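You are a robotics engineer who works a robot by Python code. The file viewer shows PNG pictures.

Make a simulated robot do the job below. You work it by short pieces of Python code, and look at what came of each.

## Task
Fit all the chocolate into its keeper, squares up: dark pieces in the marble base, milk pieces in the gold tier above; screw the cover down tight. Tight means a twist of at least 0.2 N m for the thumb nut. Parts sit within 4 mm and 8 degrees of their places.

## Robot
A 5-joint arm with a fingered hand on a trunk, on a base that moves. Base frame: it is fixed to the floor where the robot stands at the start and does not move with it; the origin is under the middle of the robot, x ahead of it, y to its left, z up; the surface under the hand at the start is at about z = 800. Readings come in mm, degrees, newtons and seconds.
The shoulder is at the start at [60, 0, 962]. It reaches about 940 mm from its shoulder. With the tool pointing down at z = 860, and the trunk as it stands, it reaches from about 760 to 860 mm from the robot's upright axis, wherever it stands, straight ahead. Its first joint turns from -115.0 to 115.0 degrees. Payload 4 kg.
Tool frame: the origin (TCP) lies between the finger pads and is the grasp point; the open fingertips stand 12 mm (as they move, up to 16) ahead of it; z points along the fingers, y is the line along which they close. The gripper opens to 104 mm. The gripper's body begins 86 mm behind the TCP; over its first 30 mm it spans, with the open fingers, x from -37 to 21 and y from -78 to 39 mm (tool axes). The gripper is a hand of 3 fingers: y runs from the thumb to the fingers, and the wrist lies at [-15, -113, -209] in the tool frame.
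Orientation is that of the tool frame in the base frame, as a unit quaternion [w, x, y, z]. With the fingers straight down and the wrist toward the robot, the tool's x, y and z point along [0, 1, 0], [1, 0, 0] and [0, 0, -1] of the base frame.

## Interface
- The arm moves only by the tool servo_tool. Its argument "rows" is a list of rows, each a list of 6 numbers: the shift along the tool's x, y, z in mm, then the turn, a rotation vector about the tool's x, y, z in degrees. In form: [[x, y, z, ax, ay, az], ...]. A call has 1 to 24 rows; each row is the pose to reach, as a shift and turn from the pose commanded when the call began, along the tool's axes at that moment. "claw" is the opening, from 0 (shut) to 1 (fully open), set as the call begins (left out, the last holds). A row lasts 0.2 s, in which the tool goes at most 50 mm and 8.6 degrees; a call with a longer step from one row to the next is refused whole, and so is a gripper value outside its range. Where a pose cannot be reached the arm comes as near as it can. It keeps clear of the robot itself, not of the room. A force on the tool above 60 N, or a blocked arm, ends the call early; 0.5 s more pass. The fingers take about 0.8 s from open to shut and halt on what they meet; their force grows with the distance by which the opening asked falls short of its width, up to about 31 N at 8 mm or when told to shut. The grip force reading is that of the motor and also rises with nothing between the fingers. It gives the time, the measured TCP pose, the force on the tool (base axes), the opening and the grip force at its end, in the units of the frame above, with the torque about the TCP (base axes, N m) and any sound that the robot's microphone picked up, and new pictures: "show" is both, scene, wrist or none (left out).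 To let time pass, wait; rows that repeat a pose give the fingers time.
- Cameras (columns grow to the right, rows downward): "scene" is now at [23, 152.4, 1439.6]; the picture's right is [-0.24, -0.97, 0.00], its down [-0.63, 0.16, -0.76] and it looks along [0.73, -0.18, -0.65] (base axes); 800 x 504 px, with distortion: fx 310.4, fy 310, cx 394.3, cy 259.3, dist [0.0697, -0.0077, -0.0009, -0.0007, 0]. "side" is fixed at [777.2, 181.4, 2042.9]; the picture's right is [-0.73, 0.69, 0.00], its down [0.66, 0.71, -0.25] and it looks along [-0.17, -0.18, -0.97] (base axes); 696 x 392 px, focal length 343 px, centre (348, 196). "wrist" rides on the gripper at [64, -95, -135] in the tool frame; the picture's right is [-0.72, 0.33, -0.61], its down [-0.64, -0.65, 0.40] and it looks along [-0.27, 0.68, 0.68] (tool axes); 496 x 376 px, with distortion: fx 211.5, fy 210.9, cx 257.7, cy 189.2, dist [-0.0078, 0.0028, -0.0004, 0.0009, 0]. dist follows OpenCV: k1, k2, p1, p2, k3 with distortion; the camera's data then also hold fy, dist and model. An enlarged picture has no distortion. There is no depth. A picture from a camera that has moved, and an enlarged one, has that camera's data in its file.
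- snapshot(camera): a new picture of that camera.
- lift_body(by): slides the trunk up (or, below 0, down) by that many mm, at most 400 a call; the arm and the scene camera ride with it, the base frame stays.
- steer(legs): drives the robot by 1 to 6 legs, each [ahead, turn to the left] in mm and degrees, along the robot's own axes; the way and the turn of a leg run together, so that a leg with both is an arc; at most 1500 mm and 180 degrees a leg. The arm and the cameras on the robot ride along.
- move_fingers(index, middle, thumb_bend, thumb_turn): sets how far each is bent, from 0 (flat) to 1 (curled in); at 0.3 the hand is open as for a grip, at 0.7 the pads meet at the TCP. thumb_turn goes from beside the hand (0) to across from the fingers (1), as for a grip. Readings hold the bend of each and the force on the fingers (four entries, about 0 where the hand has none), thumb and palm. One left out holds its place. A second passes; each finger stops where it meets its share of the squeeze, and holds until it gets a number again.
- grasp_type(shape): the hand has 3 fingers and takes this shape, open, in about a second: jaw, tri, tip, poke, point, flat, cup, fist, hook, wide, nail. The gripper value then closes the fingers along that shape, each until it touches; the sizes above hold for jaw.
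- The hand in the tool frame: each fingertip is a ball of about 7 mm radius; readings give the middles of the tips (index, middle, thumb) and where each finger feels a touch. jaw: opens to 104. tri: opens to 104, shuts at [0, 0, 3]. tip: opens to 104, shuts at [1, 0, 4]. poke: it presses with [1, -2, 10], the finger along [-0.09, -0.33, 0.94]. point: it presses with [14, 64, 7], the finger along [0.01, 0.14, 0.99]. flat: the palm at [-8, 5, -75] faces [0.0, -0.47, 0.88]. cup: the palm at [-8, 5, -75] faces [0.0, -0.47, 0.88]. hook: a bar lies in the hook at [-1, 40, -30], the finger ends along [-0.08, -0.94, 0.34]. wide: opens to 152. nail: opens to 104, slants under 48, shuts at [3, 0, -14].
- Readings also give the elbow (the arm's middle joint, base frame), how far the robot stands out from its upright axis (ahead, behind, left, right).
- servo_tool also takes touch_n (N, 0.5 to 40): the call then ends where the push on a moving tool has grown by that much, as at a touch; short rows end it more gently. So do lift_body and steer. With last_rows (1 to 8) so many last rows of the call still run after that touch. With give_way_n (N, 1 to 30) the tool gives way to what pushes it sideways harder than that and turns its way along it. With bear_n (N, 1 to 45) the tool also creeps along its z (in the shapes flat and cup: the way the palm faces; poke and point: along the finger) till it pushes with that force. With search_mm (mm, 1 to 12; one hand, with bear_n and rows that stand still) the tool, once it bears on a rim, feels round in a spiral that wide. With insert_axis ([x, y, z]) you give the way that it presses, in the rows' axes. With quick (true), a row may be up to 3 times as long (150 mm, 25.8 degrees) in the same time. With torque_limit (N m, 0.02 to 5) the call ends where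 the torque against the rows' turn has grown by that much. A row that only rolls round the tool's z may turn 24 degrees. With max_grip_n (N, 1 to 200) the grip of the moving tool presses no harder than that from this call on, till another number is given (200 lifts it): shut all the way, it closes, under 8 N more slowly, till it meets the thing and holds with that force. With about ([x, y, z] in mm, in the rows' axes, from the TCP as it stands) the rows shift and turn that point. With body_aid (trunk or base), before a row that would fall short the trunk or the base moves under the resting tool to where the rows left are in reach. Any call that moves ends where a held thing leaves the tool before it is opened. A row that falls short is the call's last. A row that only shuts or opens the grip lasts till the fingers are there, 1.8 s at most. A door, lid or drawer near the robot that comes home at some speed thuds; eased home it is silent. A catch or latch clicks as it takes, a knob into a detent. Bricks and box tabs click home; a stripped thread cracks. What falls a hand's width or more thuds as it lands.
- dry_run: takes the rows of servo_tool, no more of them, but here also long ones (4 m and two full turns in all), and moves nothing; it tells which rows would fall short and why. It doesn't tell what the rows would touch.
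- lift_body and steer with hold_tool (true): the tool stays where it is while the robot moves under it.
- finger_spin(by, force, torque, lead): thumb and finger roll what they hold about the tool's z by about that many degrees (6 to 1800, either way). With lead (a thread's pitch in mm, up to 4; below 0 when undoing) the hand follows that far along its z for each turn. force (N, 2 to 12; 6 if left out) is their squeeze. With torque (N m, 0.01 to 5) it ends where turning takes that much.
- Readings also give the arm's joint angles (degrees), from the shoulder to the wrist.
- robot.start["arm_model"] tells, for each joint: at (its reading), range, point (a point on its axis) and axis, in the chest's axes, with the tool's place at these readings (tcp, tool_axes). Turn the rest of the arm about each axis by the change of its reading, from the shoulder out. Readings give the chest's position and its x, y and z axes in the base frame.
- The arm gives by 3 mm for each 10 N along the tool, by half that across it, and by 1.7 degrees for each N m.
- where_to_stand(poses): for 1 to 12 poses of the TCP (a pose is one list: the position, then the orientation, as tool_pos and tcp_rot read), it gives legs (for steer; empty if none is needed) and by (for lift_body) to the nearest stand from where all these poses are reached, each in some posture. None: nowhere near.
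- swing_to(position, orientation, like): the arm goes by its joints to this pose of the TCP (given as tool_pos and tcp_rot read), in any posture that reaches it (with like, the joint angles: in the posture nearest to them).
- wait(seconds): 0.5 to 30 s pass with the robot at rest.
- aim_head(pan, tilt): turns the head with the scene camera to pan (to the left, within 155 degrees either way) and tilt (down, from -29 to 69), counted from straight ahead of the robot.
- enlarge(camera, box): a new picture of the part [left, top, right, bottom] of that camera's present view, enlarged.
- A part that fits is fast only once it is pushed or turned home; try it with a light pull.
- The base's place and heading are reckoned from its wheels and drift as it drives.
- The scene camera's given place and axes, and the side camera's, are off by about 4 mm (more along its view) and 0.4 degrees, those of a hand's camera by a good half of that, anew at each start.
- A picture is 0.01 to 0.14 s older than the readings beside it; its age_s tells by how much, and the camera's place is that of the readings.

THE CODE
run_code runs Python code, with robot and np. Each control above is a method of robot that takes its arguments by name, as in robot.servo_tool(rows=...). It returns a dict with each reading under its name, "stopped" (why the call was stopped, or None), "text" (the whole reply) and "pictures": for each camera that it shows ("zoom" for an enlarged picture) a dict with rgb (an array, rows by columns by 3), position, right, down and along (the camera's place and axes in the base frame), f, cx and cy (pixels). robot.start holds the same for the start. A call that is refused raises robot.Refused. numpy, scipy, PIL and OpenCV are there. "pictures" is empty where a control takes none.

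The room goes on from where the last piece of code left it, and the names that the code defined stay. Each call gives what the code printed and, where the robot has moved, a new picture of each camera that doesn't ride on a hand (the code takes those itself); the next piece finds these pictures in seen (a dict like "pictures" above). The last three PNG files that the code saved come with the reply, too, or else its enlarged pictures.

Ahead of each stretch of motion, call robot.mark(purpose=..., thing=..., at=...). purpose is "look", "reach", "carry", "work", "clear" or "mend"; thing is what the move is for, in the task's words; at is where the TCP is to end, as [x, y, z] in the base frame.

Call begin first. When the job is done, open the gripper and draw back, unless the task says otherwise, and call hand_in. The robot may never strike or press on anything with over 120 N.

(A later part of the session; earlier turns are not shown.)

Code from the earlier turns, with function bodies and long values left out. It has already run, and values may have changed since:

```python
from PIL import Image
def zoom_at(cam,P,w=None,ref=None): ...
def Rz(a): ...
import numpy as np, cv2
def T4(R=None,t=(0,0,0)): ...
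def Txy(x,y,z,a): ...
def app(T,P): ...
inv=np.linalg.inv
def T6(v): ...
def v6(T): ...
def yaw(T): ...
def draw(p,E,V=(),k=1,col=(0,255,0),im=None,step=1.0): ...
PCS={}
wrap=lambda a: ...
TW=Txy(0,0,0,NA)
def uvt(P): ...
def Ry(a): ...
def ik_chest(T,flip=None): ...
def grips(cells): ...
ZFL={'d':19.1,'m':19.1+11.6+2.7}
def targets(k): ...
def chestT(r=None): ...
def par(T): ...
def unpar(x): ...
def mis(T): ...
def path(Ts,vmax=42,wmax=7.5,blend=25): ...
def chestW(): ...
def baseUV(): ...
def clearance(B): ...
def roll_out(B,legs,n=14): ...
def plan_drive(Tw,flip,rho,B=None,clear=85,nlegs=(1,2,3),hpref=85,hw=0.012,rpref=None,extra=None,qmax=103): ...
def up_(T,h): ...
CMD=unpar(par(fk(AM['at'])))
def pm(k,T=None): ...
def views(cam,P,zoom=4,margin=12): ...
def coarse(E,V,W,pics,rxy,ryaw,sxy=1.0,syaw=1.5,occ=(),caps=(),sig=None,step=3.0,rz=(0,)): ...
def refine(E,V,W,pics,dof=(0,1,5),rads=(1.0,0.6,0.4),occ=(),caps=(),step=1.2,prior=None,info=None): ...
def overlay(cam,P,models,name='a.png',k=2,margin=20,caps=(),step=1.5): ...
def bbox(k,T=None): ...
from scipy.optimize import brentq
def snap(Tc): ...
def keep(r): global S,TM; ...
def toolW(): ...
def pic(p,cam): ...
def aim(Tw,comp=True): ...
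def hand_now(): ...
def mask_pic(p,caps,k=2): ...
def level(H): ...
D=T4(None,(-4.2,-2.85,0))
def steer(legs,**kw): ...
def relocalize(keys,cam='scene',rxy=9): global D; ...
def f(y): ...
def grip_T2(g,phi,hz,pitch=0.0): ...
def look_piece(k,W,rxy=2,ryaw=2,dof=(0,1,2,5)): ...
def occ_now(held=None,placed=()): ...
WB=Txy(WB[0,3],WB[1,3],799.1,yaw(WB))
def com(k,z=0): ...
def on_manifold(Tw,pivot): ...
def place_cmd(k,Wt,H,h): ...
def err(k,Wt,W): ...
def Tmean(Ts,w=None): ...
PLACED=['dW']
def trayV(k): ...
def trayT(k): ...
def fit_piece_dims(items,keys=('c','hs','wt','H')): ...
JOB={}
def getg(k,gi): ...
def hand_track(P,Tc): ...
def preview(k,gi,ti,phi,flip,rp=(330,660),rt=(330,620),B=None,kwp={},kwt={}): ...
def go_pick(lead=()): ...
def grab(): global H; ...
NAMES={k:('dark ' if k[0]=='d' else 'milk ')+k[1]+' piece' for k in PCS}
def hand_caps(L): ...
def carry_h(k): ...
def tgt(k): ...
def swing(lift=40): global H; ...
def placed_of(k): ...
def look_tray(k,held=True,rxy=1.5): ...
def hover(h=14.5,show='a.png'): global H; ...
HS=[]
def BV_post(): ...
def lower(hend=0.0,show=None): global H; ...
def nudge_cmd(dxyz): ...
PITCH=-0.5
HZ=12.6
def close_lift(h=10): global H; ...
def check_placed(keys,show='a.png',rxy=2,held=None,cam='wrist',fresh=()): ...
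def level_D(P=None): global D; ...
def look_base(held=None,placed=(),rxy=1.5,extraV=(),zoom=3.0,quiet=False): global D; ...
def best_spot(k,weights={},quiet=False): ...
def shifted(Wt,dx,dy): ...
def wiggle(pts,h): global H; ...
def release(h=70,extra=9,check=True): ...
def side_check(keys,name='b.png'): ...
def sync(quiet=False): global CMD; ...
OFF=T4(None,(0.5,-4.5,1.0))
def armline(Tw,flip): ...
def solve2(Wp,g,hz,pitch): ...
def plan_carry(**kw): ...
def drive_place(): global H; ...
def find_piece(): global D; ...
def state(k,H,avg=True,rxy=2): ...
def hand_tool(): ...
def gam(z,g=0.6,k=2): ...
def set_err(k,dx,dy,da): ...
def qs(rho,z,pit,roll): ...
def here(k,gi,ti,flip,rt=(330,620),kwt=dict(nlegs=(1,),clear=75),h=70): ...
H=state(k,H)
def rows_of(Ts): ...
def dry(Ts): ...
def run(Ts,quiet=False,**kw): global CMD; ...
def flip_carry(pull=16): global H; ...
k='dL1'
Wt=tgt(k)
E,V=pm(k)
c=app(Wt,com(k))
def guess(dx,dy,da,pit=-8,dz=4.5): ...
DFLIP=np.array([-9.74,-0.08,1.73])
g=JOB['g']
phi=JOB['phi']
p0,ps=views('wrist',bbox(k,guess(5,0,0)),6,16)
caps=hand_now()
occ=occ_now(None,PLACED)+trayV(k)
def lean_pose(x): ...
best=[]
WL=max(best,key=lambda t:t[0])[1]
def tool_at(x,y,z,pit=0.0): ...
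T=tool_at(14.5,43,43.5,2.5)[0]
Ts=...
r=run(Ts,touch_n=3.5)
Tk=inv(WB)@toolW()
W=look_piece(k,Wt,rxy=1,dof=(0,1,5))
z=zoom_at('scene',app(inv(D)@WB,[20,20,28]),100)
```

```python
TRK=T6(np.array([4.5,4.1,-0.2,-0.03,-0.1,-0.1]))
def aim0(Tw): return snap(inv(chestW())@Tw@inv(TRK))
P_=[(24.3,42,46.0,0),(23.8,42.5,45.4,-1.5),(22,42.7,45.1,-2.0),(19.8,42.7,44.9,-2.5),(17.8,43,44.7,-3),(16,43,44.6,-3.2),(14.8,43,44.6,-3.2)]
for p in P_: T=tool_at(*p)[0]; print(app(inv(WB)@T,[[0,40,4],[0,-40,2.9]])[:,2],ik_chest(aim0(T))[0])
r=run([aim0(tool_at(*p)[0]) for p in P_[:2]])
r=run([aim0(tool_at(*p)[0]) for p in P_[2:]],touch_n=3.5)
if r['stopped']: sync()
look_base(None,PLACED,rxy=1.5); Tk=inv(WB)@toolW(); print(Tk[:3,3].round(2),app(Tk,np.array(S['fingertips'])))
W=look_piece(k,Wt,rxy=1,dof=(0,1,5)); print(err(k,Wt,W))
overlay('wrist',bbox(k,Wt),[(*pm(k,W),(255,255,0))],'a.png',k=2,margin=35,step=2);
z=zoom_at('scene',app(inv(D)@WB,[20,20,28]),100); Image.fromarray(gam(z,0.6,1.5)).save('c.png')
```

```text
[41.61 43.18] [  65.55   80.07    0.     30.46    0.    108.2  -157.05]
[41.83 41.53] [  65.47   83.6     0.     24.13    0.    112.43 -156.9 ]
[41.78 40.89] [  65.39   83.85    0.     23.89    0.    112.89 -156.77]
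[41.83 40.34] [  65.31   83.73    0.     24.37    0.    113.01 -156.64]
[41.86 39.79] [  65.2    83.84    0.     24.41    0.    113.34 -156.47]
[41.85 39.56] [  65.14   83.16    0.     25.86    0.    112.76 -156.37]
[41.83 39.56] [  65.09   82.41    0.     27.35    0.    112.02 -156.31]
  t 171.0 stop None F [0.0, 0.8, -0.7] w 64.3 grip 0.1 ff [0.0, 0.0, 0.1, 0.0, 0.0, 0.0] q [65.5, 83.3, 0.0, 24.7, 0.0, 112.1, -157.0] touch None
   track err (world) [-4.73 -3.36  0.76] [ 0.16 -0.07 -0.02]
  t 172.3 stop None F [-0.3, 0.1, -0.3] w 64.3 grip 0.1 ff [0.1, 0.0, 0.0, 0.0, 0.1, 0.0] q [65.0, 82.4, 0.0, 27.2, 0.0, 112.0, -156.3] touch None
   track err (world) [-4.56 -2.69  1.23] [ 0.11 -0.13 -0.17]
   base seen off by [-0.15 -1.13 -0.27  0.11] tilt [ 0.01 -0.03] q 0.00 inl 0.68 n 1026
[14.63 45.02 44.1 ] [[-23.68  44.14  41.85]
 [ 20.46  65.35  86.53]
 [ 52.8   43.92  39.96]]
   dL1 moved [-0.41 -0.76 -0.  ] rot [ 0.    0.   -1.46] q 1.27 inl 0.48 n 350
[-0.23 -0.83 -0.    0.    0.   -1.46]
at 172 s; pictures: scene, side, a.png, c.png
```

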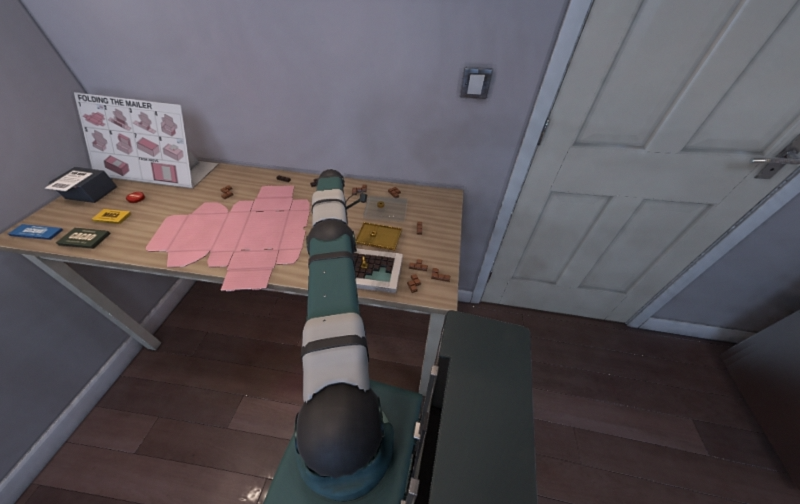

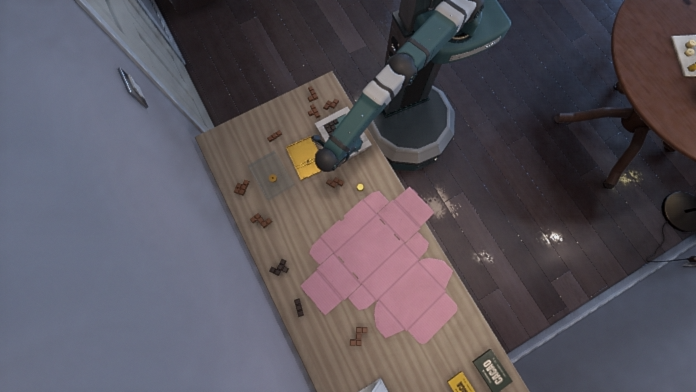

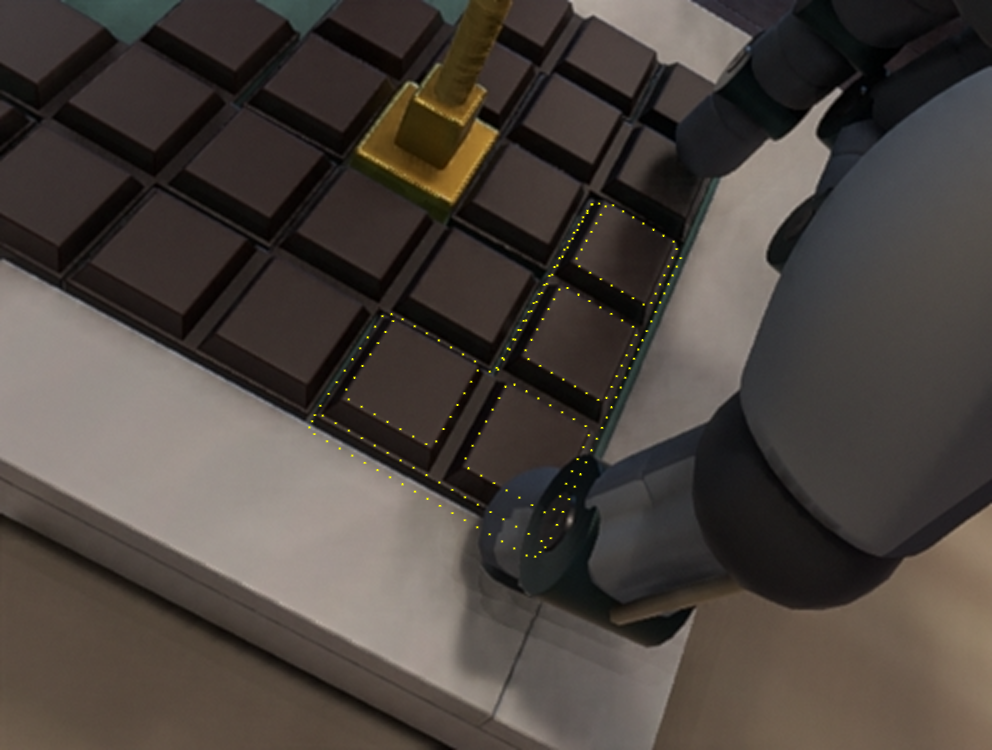

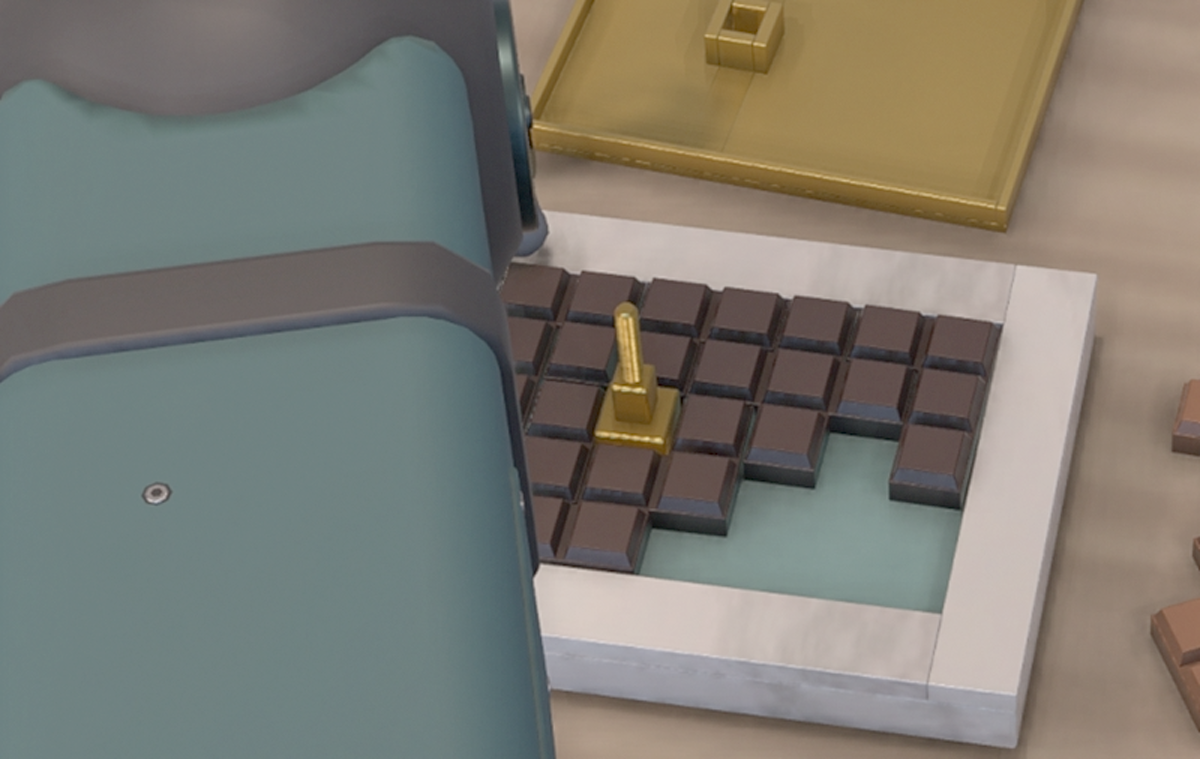

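```python
PCS[k]['T']=W; PLACED.append('dL1')
check_placed(PLACED,show=None,rxy=0)
for kk in ('dF','dI'):
    print(kk,PCS[kk]['cells'])
    for gi,g_ in enumerate(grips(PCS[kk]['cells'])):
        d=g_['b']-g_['a']; a0=wrap(np.degrees(np.arctan2(d[1],d[0]))+yaw(inv(TW)@PCS[kk]['T'])); at=[round(wrap(np.degrees(np.arctan2(d[1],d[0]))+yaw(inv(TW)@WB@T))) for T in targets(kk)]
        print('  ',gi,g_['kind'],'L%.0f off %.0f'%(g_['L'],g_['off']),'dir now %.0f'%a0,'at target',at,g_['a'],g_['b'])
print(baseUV(),par(CMD))
```

```text
dW err [-0.37 -0.25  0.39] inl 0.80 n 390 | free [ 0.04 -0.15  0.39  0.25 -0.34  0.42] inl 0.79
   dS1 err [0.69 0.64 1.18] inl 0.34 n 353 | free [-0.53  0.64 -0.6   1.14  4.89  0.26] inl 0.32
   dX err [-0.39 -0.56 -0.89] inl 0.69 n 515 | free [-0.74 -0.7  -0.39 -0.02  0.48 -0.99] inl 0.70
   dL2 err [-1.33 -0.43 -1.41] inl 0.73 n 355 | free [-1.82 -0.86 -0.74 -0.21  0.53 -1.54] inl 0.78
   dS2 err [-1.19 -0.54 -0.05] inl 0.66 n 364 | free [ 1.13 -0.62  2.5   0.36 -0.97 -0.41] inl 0.65
   dL1 err [-0.17 -0.97 -0.74] inl 0.58 n 346 | free [ 0.24 -1.14  0.72 -0.53 -0.11 -0.5 ] inl 0.77
dF [(0, 0), (0, 1), (-1, 1), (-1, 2), (-2, 1)]
   0 flat L69 off 0 dir now 36 at target [-89] [-54.7  20. ] [14.7 20. ]
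   1 flat L69 off 0 dir now -144 at target [91] [14.7 20. ] [-54.7  20. ]
   2 flat L49 off 2 dir now 126 at target [1] [-18.    5.3] [-18.   54.7]
   3 flat L49 off 2 dir now -54 at target [-179] [-18.   54.7] [-18.    5.3]
   4 corner L31 off 6 dir now 108 at target [-17] [-14.7   5.3] [-5.3 34.7]
   5 corner L31 off 6 dir now -72 at target [163] [-5.3 34.7] [-14.7   5.3]
dI [(0, 0), (0, -1), (0, -2)]
   0 flat L29 off 0 dir now -12 at target [1, -179] [-14.7 -20. ] [ 14.7 -20. ]
   1 flat L29 off 0 dir now 168 at target [-179, 1] [ 14.7 -20. ] [-14.7 -20. ]
   2 flat L69 off 0 dir now 78 at target [91, -89] [  0.  -54.7] [ 0.  14.7]
   3 flat L69 off 0 dir now -102 at target [-89, 91] [ 0.  14.7] [  0.  -54.7]
[ -65.43 -277.66   84.72] [ 550.77  -68.   -269.52  221.75 -156.12]
at 172 s; pictures: 1181_zoom.png, 1182_zoom.png, 1183_zoom.png
```

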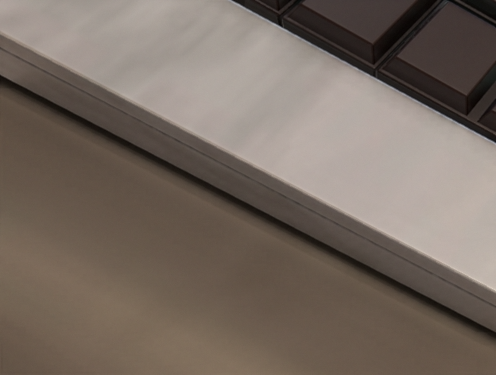

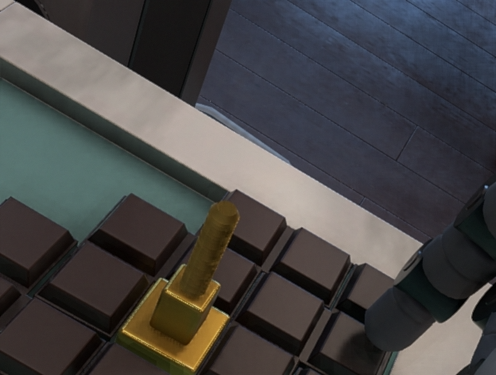

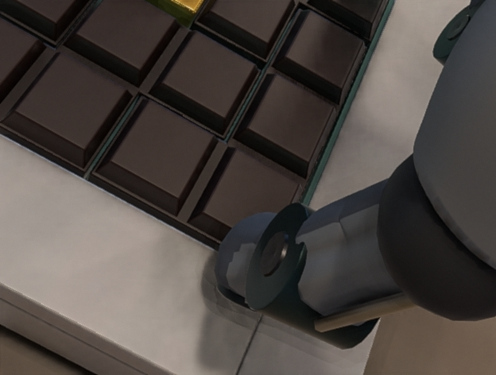

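```python
for kk in PLACED: PCS[kk]['T']=up_(PCS[kk]['T'],18.9-ZFL['d'])
ZFL['d']=18.9
for kk,e in dict(dW=(0,-0.3,0.4),dX=(0,-0.37,-0.78),dL2=(-0.9,-0.2,-1.5),dS1=(0.3,0.2,0.5),dS2=(-0.3,-0.5,-0.3),dL1=(0.15,-0.8,-0.7)).items(): set_err(kk,*e)
D=T4(None,DFLIP)@D; print(baseUV())
k='dF'; g=getg(k,0)
for phi in (-22,-19,-16):
    Tp=PCS[k]['T']@grip_T2(g,phi,HZ,PITCH); a=plan_drive(Tp,False,(330,680),nlegs=(2,),clear=60,hpref=88,hw=0.1)
    if a:
        print('    ',par(inv(a['C'])@Tp),ik_chest(snap(inv(a['C'])@Tp@OFF))[0]); print('    ',a['P'][::4].round(0).tolist())
```

```text
[ -74.85 -280.13   84.72]
legs [[159.1, -43.1], [175.6, 42.19]] end [74. 11. 84.] rho 680 q1 74 az 9.8 clear 84 cost 5.7
     [ 815.83  -74.41 -298.89  137.32  -33.43] [ 74.06  82.05   0.    32.19   0.    23.07 -33.54]
     [[-75.0, -280.0, 85.0], [-66.0, -236.0, 72.0], [-48.0, -194.0, 60.0], [-21.0, -157.0, 48.0], [13.0, -124.0, 48.0], [43.0, -83.0, 60.0], [63.0, -38.0, 72.0], [74.0, 11.0, 84.0]]
legs [[137.8, -55.16], [169.0, 53.92]] end [ 87. -33.  83.] rho 680 q1 71 az 12.8 clear 89 cost 6.4
     [ 811.27  -70.85 -298.89  138.57  -29.37] [ 70.68  81.57   0.    32.61   0.    24.37 -29.47]
     [[-75.0, -280.0, 85.0], [-66.0, -242.0, 69.0], [-47.0, -208.0, 53.0], [-19.0, -180.0, 37.0], [17.0, -156.0, 37.0], [51.0, -121.0, 53.0], [75.0, -80.0, 68.0], [87.0, -33.0, 83.0]]
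legs [[116.9, -71.4], [169.0, 69.9]] end [103. -79.  83.] rho 680 q1 67 az 16.1 clear 64 cost 7.5
     [ 807.31  -67.16 -298.89  139.67  -25.12] [ 67.16  81.19   0.    32.95   0.    25.52 -25.21]
     [[-75.0, -280.0, 85.0], [-66.0, -248.0, 64.0], [-47.0, -221.0, 44.0], [-19.0, -203.0, 24.0], [20.0, -190.0, 23.0], [60.0, -164.0, 43.0], [89.0, -125.0, 63.0], [103.0, -79.0, 83.0]]
at 172 s; pictures: none, as the robot has not moved
```

```python
phi=-21; Tp=PCS[k]['T']@grip_T2(g,phi,HZ,PITCH); a=plan_drive(Tp,False,(330,680),nlegs=(2,),clear=60,hpref=87,hw=0.1)
x=par(snap(inv(a['C'])@up_(Tp,90))); x[0]-=55; Tpre=unpar(x); ht=hand_track(a['P'],Tpre); print('hand u max %.0f v min %.0f z min %.0f'%(ht[...,0].max(),ht[...,1].min(),ht[...,2].min()))
JOB.pop('Wt',None); JOB.update(k=k,g=g,ti=0,phi=phi,flip=False,pick=a,Tpre=Tpre)
x0=par(CMD); x0[0]-=6; x0[2]+=62; T1=unpar(x0); xm=(x0+x)/2; xm[0]-=15; xm[2]+=15
Ts=path([CMD,T1,unpar(xm),Tpre],vmax=42,wmax=7.6,blend=30); print(len(Ts),np.array([ik_chest(T)[0] for T in Ts])[:,[3,5]].max(0),np.array([ik_chest(T)[0] for T in Ts])[:,[3,5]].min(0))
print([(inv(WB)@chestW()@T)[:3,3].round(0).tolist() for T in Ts[:10]])
robot.mark(purpose='reach',thing=NAMES[k],at=[float(v) for v in Tp[:3,3]])
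r=run(Ts,claw=(g['L']-15.2+11)/103.5); assert not r['stopped']
r=steer(a['legs']); assert not r['stopped']
find_piece()
```

```text
legs [[141.5, -45.7], [182.4, 43.62]] end [77. -3. 83.] rho 680 q1 72 az 10.8 clear 83 cost 5.8
hand u max 903 v min -557 z min 894
24 [ 63.65 111.39] [31.33 15.78]
[[8.0, 46.0, 61.0], [6.0, 45.0, 97.0], [14.0, 45.0, 108.0], [23.0, 46.0, 110.0], [32.0, 46.0, 111.0], [41.0, 47.0, 112.0], [50.0, 47.0, 114.0], [60.0, 47.0, 115.0], [68.0, 47.0, 116.0], [77.0, 47.0, 118.0]]
  t 177.6 stop None F [-0.6, 0.1, -0.7] w 70.6 grip 0.0 ff [0.0, 0.0, 0.1, 0.0, 0.0, 0.0] q [71.8, 58.3, 0.0, 63.5, 0.0, 15.9, -32.0] touch None
   track err (world) [ 1.88 -0.81  0.08] [-0.01  0.02  0.16]
  t 182.3 stop None F [-0.1, 0.4, 0.0] w 70.6 grip 0.1 ff [0.0, 0.1, 0.0, 0.1, 0.1, 0.0] q [71.8, 58.4, 0.0, 63.4, 0.0, 15.9, -32.1] touch None
   base [79.18 -2.25 82.56] track [ 0.69 -2.54  0.89]
   dF moved [ 1.15  4.4  -0.96] rot [ 0.    0.   -0.01] q 1.89 inl 0.78 n 462
   dF moved [-0.24  0.03  0.29] rot [ 0.    0.   -0.03] q 0.00 inl 0.83 n 462
   phi -20.5 [ 71.41  82.25   0.    31.66   0.    24.04 -31.66]
at 182 s; pictures: scene, side, a.png
```

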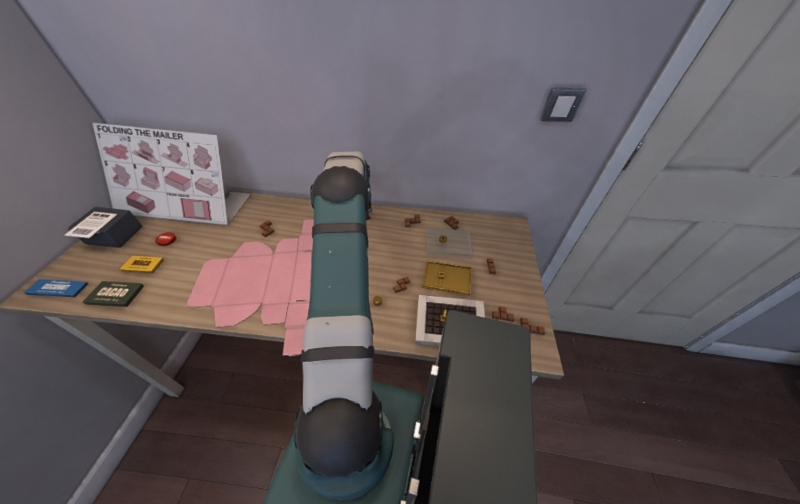

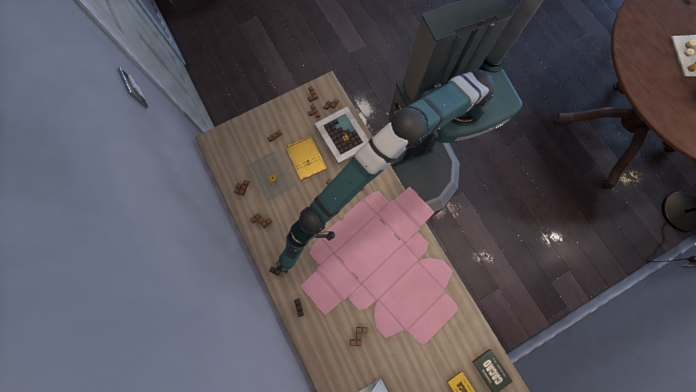

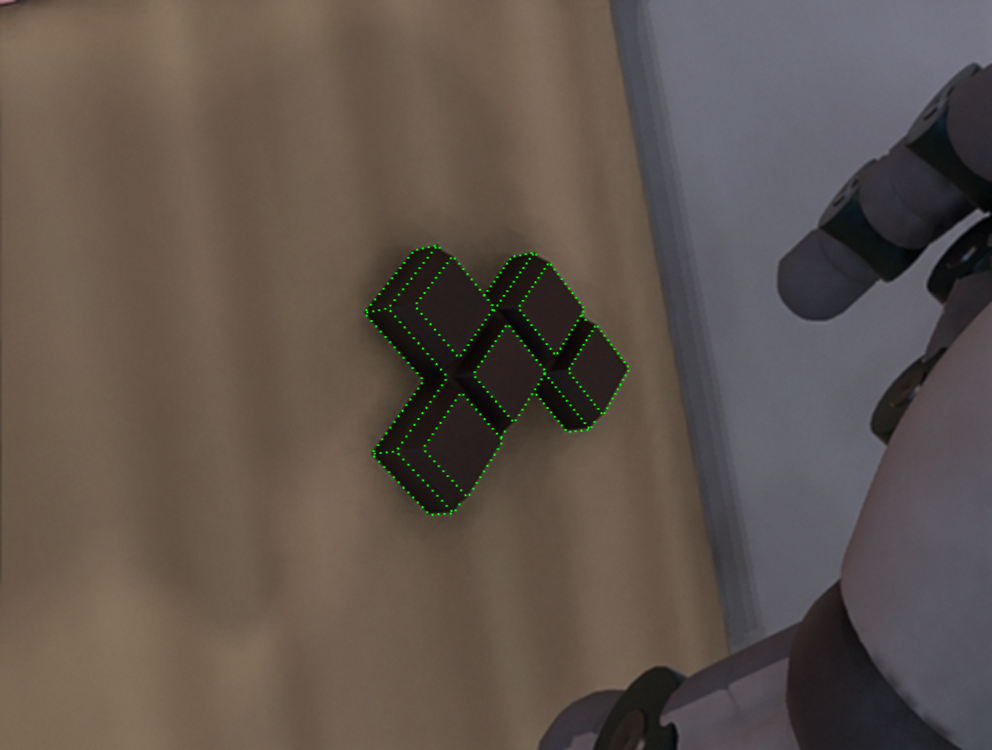

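```python
side_check(PLACED,'b.png')
grab()
```

```text
side dW [ 0.12 -0.    0.35] was [ 0.  -0.3  0.4] inl 0.52 n 249
   side dS1 [ 0.42 -0.86 -0.86] was [0.3 0.2 0.5] inl 0.56 n 192
   side dX [ 0.12 -0.21 -0.82] was [ 0.   -0.37 -0.78] inl 0.65 n 261
   side dL2 [-0.82  0.12 -1.34] was [-0.9 -0.2 -1.5] inl 0.43 n 192
   side dS2 [-0.61 -0.51 -0.22] was [-0.3 -0.5 -0.3] inl 0.72 n 96
   side dL1 [ 0.22 -1.05 -0.49] was [ 0.15 -0.8  -0.7 ] inl 0.55 n 146
  t 184.2 stop None F [-0.3, 0.9, 1.4] w 70.7 grip 0.0 ff [0.1, 0.0, 0.0, 0.0, 0.8, 0.1] q [71.4, 82.7, 0.0, 30.7, 0.0, 24.8, -31.8] touch [None, None, [2.8, -48.2, 11.3]]
   track err (world) [ 1.72 -1.24  0.57] [ 0.1   0.05 -0.18]
   dF moved [-1.41 -1.28  0.27] rot [0.   0.   0.13] q 2.13 inl 0.71 n 414
   tcp in piece [-20.27  20.65  12.1 ] want [-20.68  20.84  12.6 ]
at 184 s; pictures: scene, side, b.png
```

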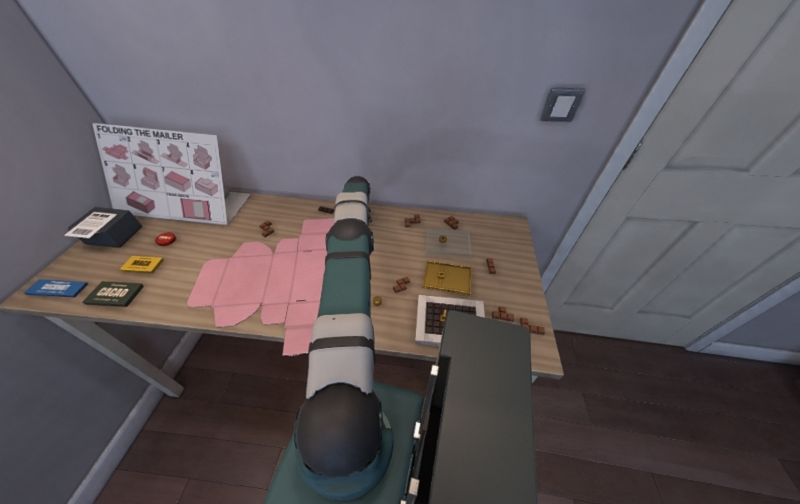

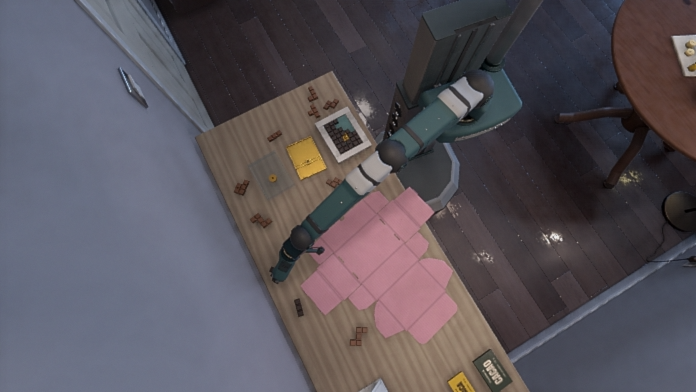

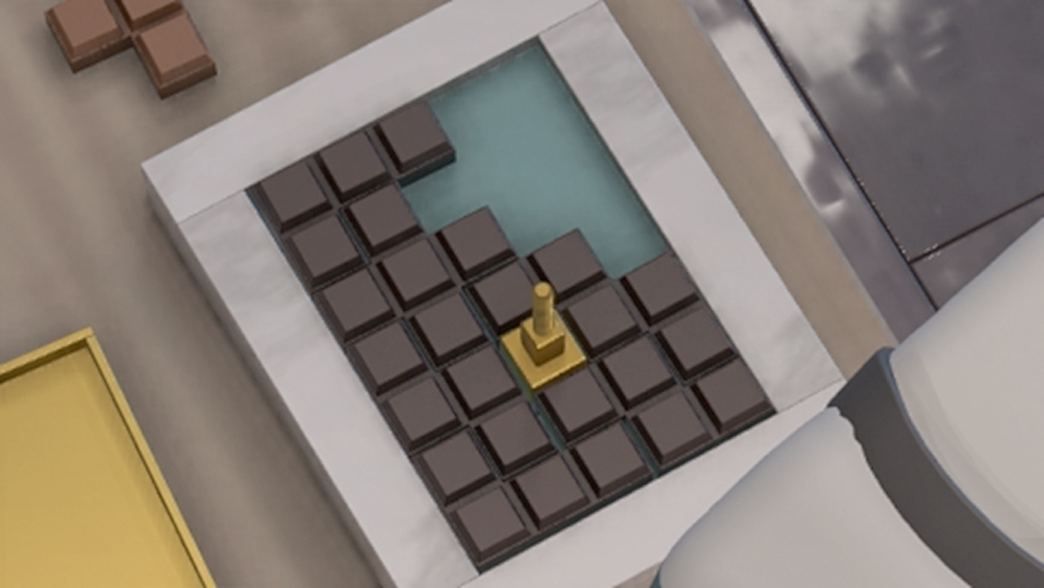

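```python
set_err('dS1',0.4,-0.7,-0.7); set_err('dS2',-0.5,-0.5,-0.25); set_err('dW',0.05,-0.15,0.37); set_err('dX',0.05,-0.3,-0.8); set_err('dL2',-0.85,-0.05,-1.4); set_err('dL1',0.2,-0.95,-0.55)
def uv2w(u,v,z): p=app(TW,[u,v,0]); p[2]=z; return p
def close_lift(h=10,at=None):
    global H
    k=JOB['k']; HS.clear(); r=run([CMD],claw=0.0,max_grip_n=3); H=state(k,inv(toolW())@JOB['W'])
    at=(tgt(k)@inv(H))[:3,3] if at is None else at; robot.mark(purpose='carry',thing=NAMES[k],at=[float(a) for a in at]); HS.clear()
    r=run(path([CMD,snap(up_(CMD,h))],vmax=8),claw=0.0,max_grip_n=2,quiet=True); assert not r['stopped'],r['stopped']
    H=state(k,H); print('   tcp over piece bottom %.1f'%inv(H)[2,3],S.get('touch'))
    p=pic(zoom_at('wrist',toolW()[:3,3],170),'wrist'); Image.fromarray(draw(p,*pm(k,toolW()@H),2,im=mask_pic(p,hand_now(),2),step=2)).save('a.png')
close_lift(at=uv2w(660,100,812))
```

```text
t 185.2 stop None F [-0.39, -0.28, 1.02] w 57.5 grip 3.3 ff [2.2, 0.0, 0.0, 0.0, 2.0, 0.0] q [71.4, 82.6, 0.0, 30.7, 0.0, 24.7, -31.8] touch [[2.0, 33.2, 7.7], None, [1.1, -32.7, 6.5]]
   track err (world) [ 1.85 -1.4   1.1 ] [ 0.08  0.02 -0.16]
   t 185.2 com in tool [1.97 4.63 5.02] rot [0.38 0.16 0.35] z 801.3 inl 0.81/627 w 57.5 F 3.3 2.2 2.0
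   t 186.3 com in tool [1.88 4.14 5.67] rot [-0.94 -0.15 -0.97] z 810.0 inl 0.81/600 w 56.1 F 1.7 1.9 1.8
   tcp over piece bottom 12.9 [[0.4, 28.9, 4.8], None, [0.1, -30.8, 4.7]]
at 186 s; pictures: scene, side, a.png
```

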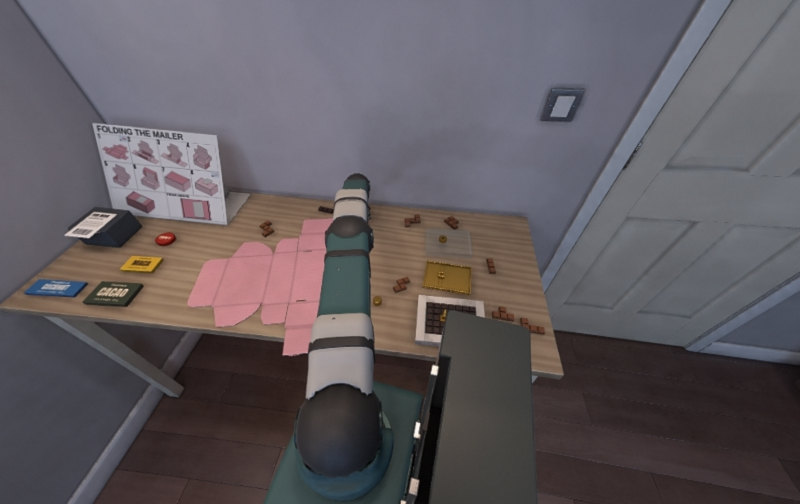

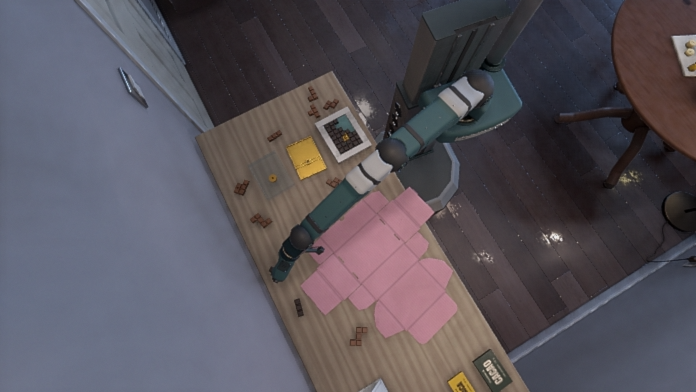

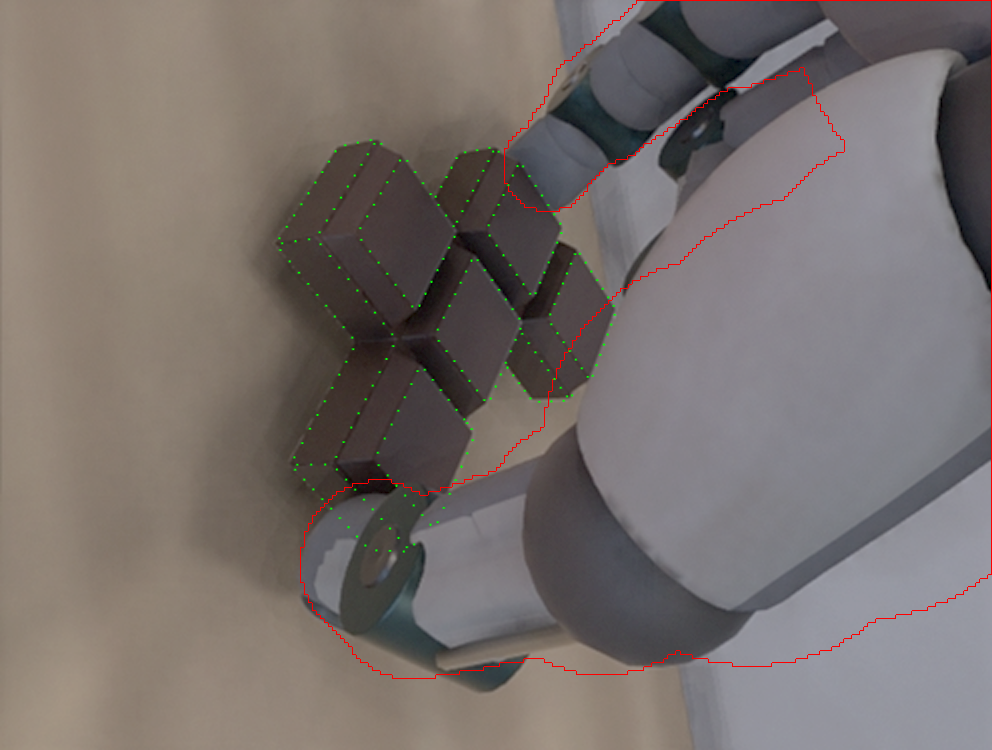

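```python
def standC(e): return TW@Txy(e[0],e[1],chestT()[2,3],e[2])
def phi_at(C,Wp,g): return brentq(lambda ph:mis(inv(C)@Wp@grip_T2(g,ph,HZ,PITCH)@OFF),-50,50)
def bearing(C,P): d=uvt(P)-uvt(app(C,[60,0,0])); return np.degrees(np.arctan2(d[1],d[0])),np.hypot(*d)
gI=getg('dI',0); gF2=getg('dF',2)
for legs in ([[190,2]],[[230,3]],[[270,4]]):
    P=roll_out(baseUV(),legs); C=standC(P[-1]); print(legs,P[-1],'clear %.0f'%clearance(P).min(),'spot bearing',bearing(C,uv2w(660,100,800)))
    ph=phi_at(C,PCS['dI']['T'],gI); Tp=PCS['dI']['T']@grip_T2(gI,ph,HZ,PITCH); print('   I phi %.1f'%ph,par(inv(C)@Tp))
    b=plan_drive(WB@targets('dI')[0]@grip_T2(gI,ph,HZ,PITCH),False,(310,620),B=P[-1],nlegs=(1,),clear=65,hpref=80)
    if b: print('   F2 bearing',bearing(b['C'],uv2w(660,100,800)))
```

```text
[[190, 2]] [100.53 181.62  84.55] clear 61 spot bearing (np.float64(-14.31898595459014), np.float64(571.5252082266333))
   I phi 14.4 [ 791.87  -76.18 -298.59  140.2    22.7 ]
legs [[-573.4, -13.51]] end [ -20. -378.   71.] rho 310 q1 52 az 19.2 clear 61 cost 3.6
   F2 bearing (np.float64(32.48558865149306), np.float64(783.4974085530807))
[[230, 3]] [103.03 221.57  85.55] clear 63 spot bearing (np.float64(-18.180753461405214), np.float64(581.3393847278352))
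   I phi 12.0 [ 785.64  -80.05 -298.59  140.88   19.15]
[[270, 4]] [104.83 261.56  86.55] clear 64 spot bearing (np.float64(-21.875183487550203), np.float64(594.357700258449))
   I phi 9.7 [ 782.09  -83.96 -298.59  141.43   15.6 ]
at 186 s; pictures: none, as the robot has not moved
```

```python
x=par(CMD); x1=x.copy(); x1[2]+=18; x1[0]-=8; x2=x.copy(); x2[2]+=26; x2[0]=660; x2[1]-=3
r=run(path([CMD,unpar(x1),unpar(x2)],vmax=30),claw=0.0,max_grip_n=2.5); assert not r['stopped']; H=state(k,H)
r=steer([[200,2.2]]); assert not r['stopped']; H=state(k,H)
print(uvt(toolW()[:3,3]),v6(inv(T4(Rz(yaw(toolW()@H))))@T4((toolW()@H)[:3,:3]))[3:])
relocalize(['mS1','mZ2','mP','dI','mZ1'],cam='scene')
```

```text
t 188.2 stop None F [0.2, 0.3, -0.5] w 56.2 grip 2.2 ff [1.7, 0.1, 0.0, 0.0, 1.5, 0.0] q [74.3, 49.6, 0.0, 92.0, 0.0, -3.8, -31.9] touch [[0.2, 28.3, 4.4], None, [-0.1, -29.7, 5.0]]
   track err (world) [ 3.55 -0.38  2.  ] [-0.05 -0.04 -0.19]
   t 188.2 com in tool [1.62 4.06 5.77] rot [-0.72 -0.09  0.93] z 837.7 inl 0.79/614 w 56.2 F 2.2 1.7 1.5
  t 189.9 stop None F [-0.7, 0.1, 1.0] w 56.2 grip 2.0 ff [2.1, 0.1, 0.0, 0.0, 2.0, 0.0] q [74.4, 49.7, 0.0, 91.9, 0.0, -3.6, -31.9] touch [[-0.4, 30.1, 5.6], None, [0.9, -30.1, 5.2]]
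   base [100.83 192.27  84.74] track [ 0.83 -4.76  0.5 ]
   t 189.9 com in tool [1.95 4.26 5.76] rot [-0.25 -0.29 -0.23] z 835.8 inl 0.80/590 w 56.2 F 2.0 2.1 2.0
[761.24 366.51] [-1.13 -0.09 -0.  ]
   mS1 [ 0.41 -0.41] -0.02 q 1.76 inl 0.82
   mZ2 [ 0.91 -0.76] -0.23 q 1.48 inl 0.68
   mP [ 0.71 -0.95] -0.04 q 1.56 inl 0.75
   dI [ 1.23 -0.28] 0.19 q 1.33 inl 0.68
   mZ1 [15.68  1.63] -3.89 q 1.06 inl 0.02
  drift step [-0.85  0.63  0.04] n 4 res 0.47 D [-6.95 -6.6   1.71  0.04]
at 190 s; pictures: scene, side, 1241_zoom.png, 1243_zoom.png, 1245_zoom.png
```

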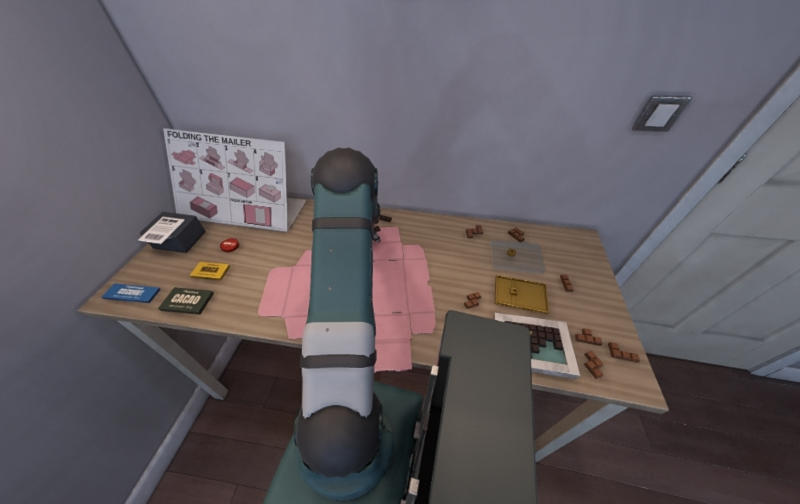

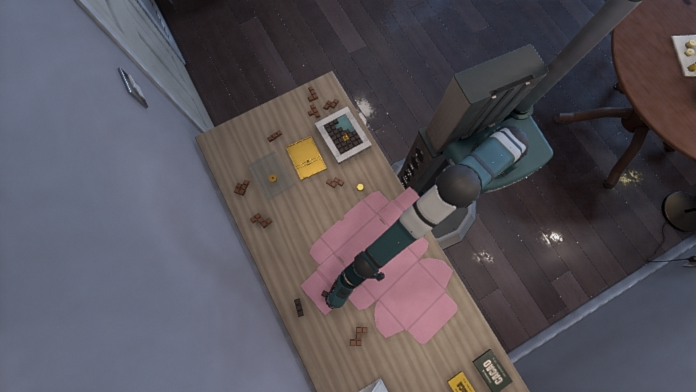

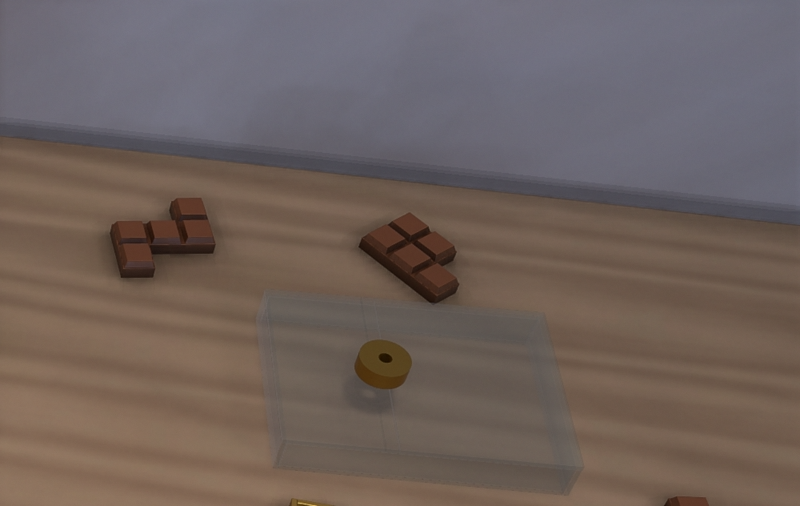

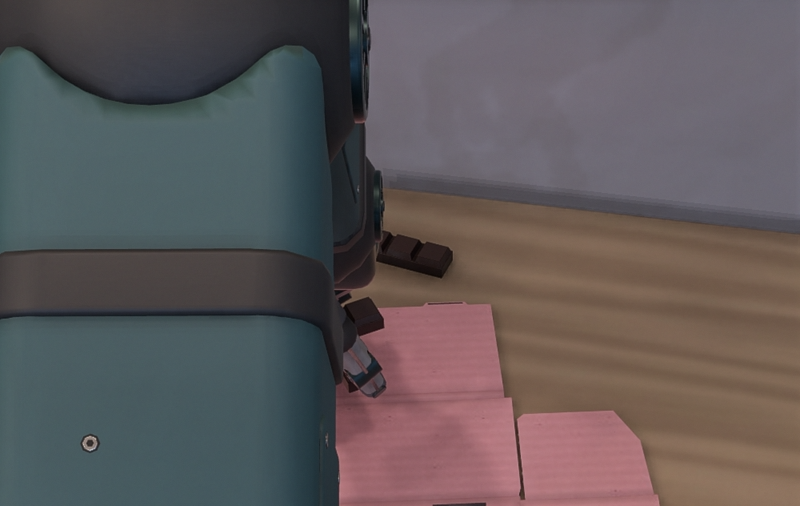

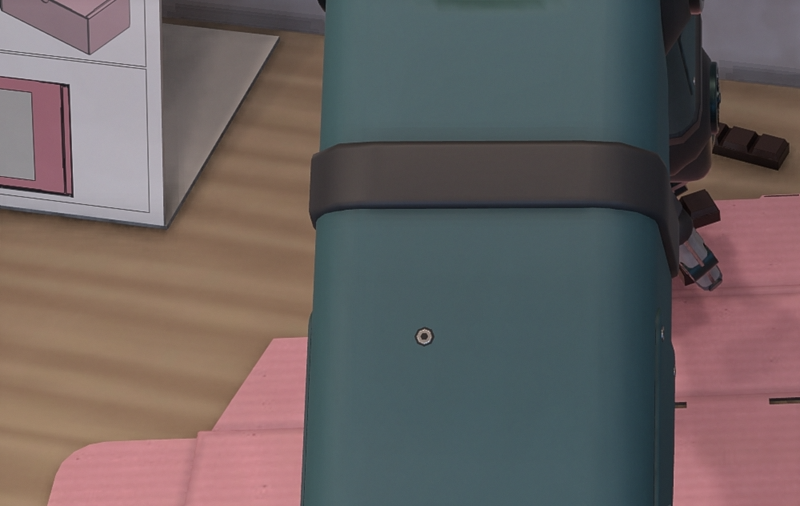

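```python
def flat_pose(k,uv,z,a):
    W=Txy(0,0,z,a); c=app(W,com(k)); W[:2,3]+=uv2w(*uv,0)[:2]-c[:2]; return W
def free_cmd(k,uv,z,G,a0):
    """piece level at uv; G: tool in the piece; the yaw follows from the arm"""
    a=brentq(lambda a:mis(aim(flat_pose(k,uv,z,a)@G)),a0-45,a0+45); return snap(aim(flat_pose(k,uv,z,a)@G)),a
SP=(665,100); zt=PCS['dF']['T'][2,3]; print(zt,PCS['mS1']['T'][2,3])
a0=yaw(toolW()@H)-26; T1,a0=free_cmd(k,SP,zt+32,inv(H),a0); T2,a0=free_cmd(k,SP,zt+9,inv(H),a0); print(a0,ik_chest(T2)[0])
r=run(path([CMD,T1,T2],vmax=32,blend=14)); assert not r['stopped']; H=state(k,H)
W=look_piece('mS1',PCS['mS1']['T'],rxy=4); print(W[2,3],(toolW()@H)[2,3]); zt=W[2,3]
overlay('wrist',np.vstack([bbox('mS1'),bbox(k,toolW()@H)]),[(*pm('mS1',W),(0,255,0)),(*pm(k,toolW()@H),(255,255,0))],'a.png',k=2,margin=40,step=2);
```

```text
800.7053662609487 800.7053662609487
-5.728758161043251 [ 99.86  44.13   0.   111.34   0.   -16.97 -29.99]
  t 192.7 stop None F [-0.2, -0.7, -0.7] w 56.2 grip 2.1 ff [1.7, 0.0, 0.1, 0.0, 1.7, 0.0] q [99.9, 44.0, 0.0, 111.0, 0.0, -16.5, -30.1] touch [[0.2, 30.5, 4.9], None, [0.2, -29.7, 6.0]]
   track err (world) [ 6.85 -4.2   1.84] [ 0.04 -0.01 -0.09]
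   t 192.7 com in tool [1.34 4.75 7.02] rot [-0.82 -0.44  0.49] z 810.8 inl 0.90/608 w 56.2 F 2.1 1.7 1.7
   mS1 moved [ 3.95 -1.72 -0.32] rot [0.   0.   0.14] q 1.63 inl 0.46 n 110
800.3822805960297 811.2952886094349
at 193 s; pictures: scene, side, a.png
```

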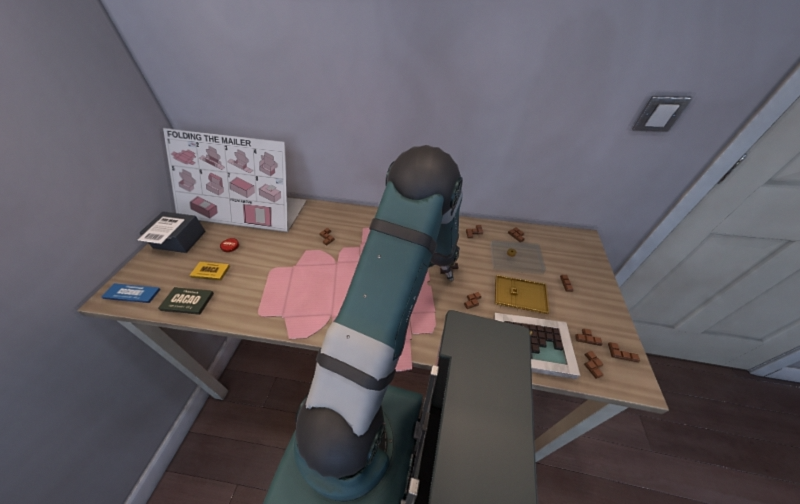

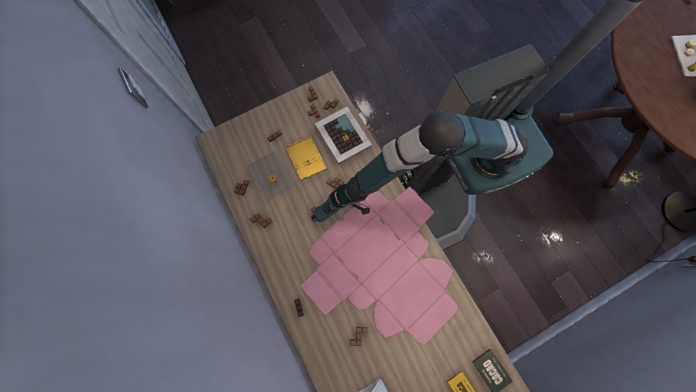

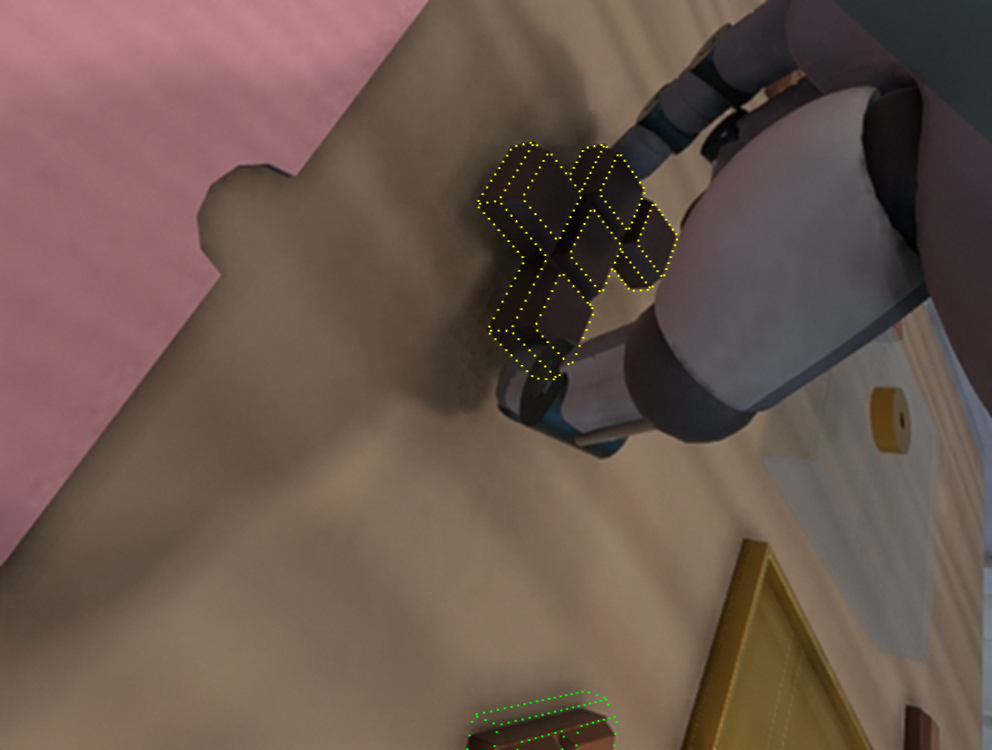

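```python
a0=yaw(toolW()@H); zt=800.7
Ts=[free_cmd(k,SP,zt+h,inv(H),a0)[0] for h in (7.5,4.5,2.2,0.8,-0.3,-1.2)]
r=run(Ts,touch_n=1.6)
if r['stopped']: sync()
H=state(k,H,avg=False); print(inv(H)[2,3],v6(inv(T4(Rz(yaw(toolW()@H))))@T4((toolW()@H)[:3,:3]))[3:],yaw(inv(TW)@toolW()@H))
```

```text
t 194.6 stop stopped in row 6: the force on the tool changed by as much as was asked; the commanded pose now lies on the row's line, as far along as the tool got F [-0.5, 0.1, 1.0] w 56.2 grip 2.7 ff [1.9, 0.0, 0.0, 0.0, 2.1, 0.0] q [99.7, 45.2, 0.0, 110.5, 0.0, -16.1, -29.8] touch [[-0.2, 28.8, 5.0], None, [-0.4, -29.7, 5.0]]
   track err (world) [0. 0. 0.] [ 0. -0.  0.]
   sync [ 2.08 -2.86  0.42 -0.14 -0.06  0.25] rms 0.28 mis -0.09 track [-2.07  2.87 -0.41  0.14  0.06 -0.25] tips [  0.2  35.    3.9  -7.9  -4.1 -52.   -0.9 -36.    2.9]
   t 194.6 com in tool [1.38 4.34 6.32] rot [-0.05  0.15  0.08] z 801.8 inl 0.82/595 w 56.2 F 2.7 1.9 2.1
13.437827506643178 [-0.18  0.44  0.  ] 8.803213269693515
at 195 s; pictures: scene, side, 1278_zoom.png, 1279_zoom.png, 1280_zoom.png
```

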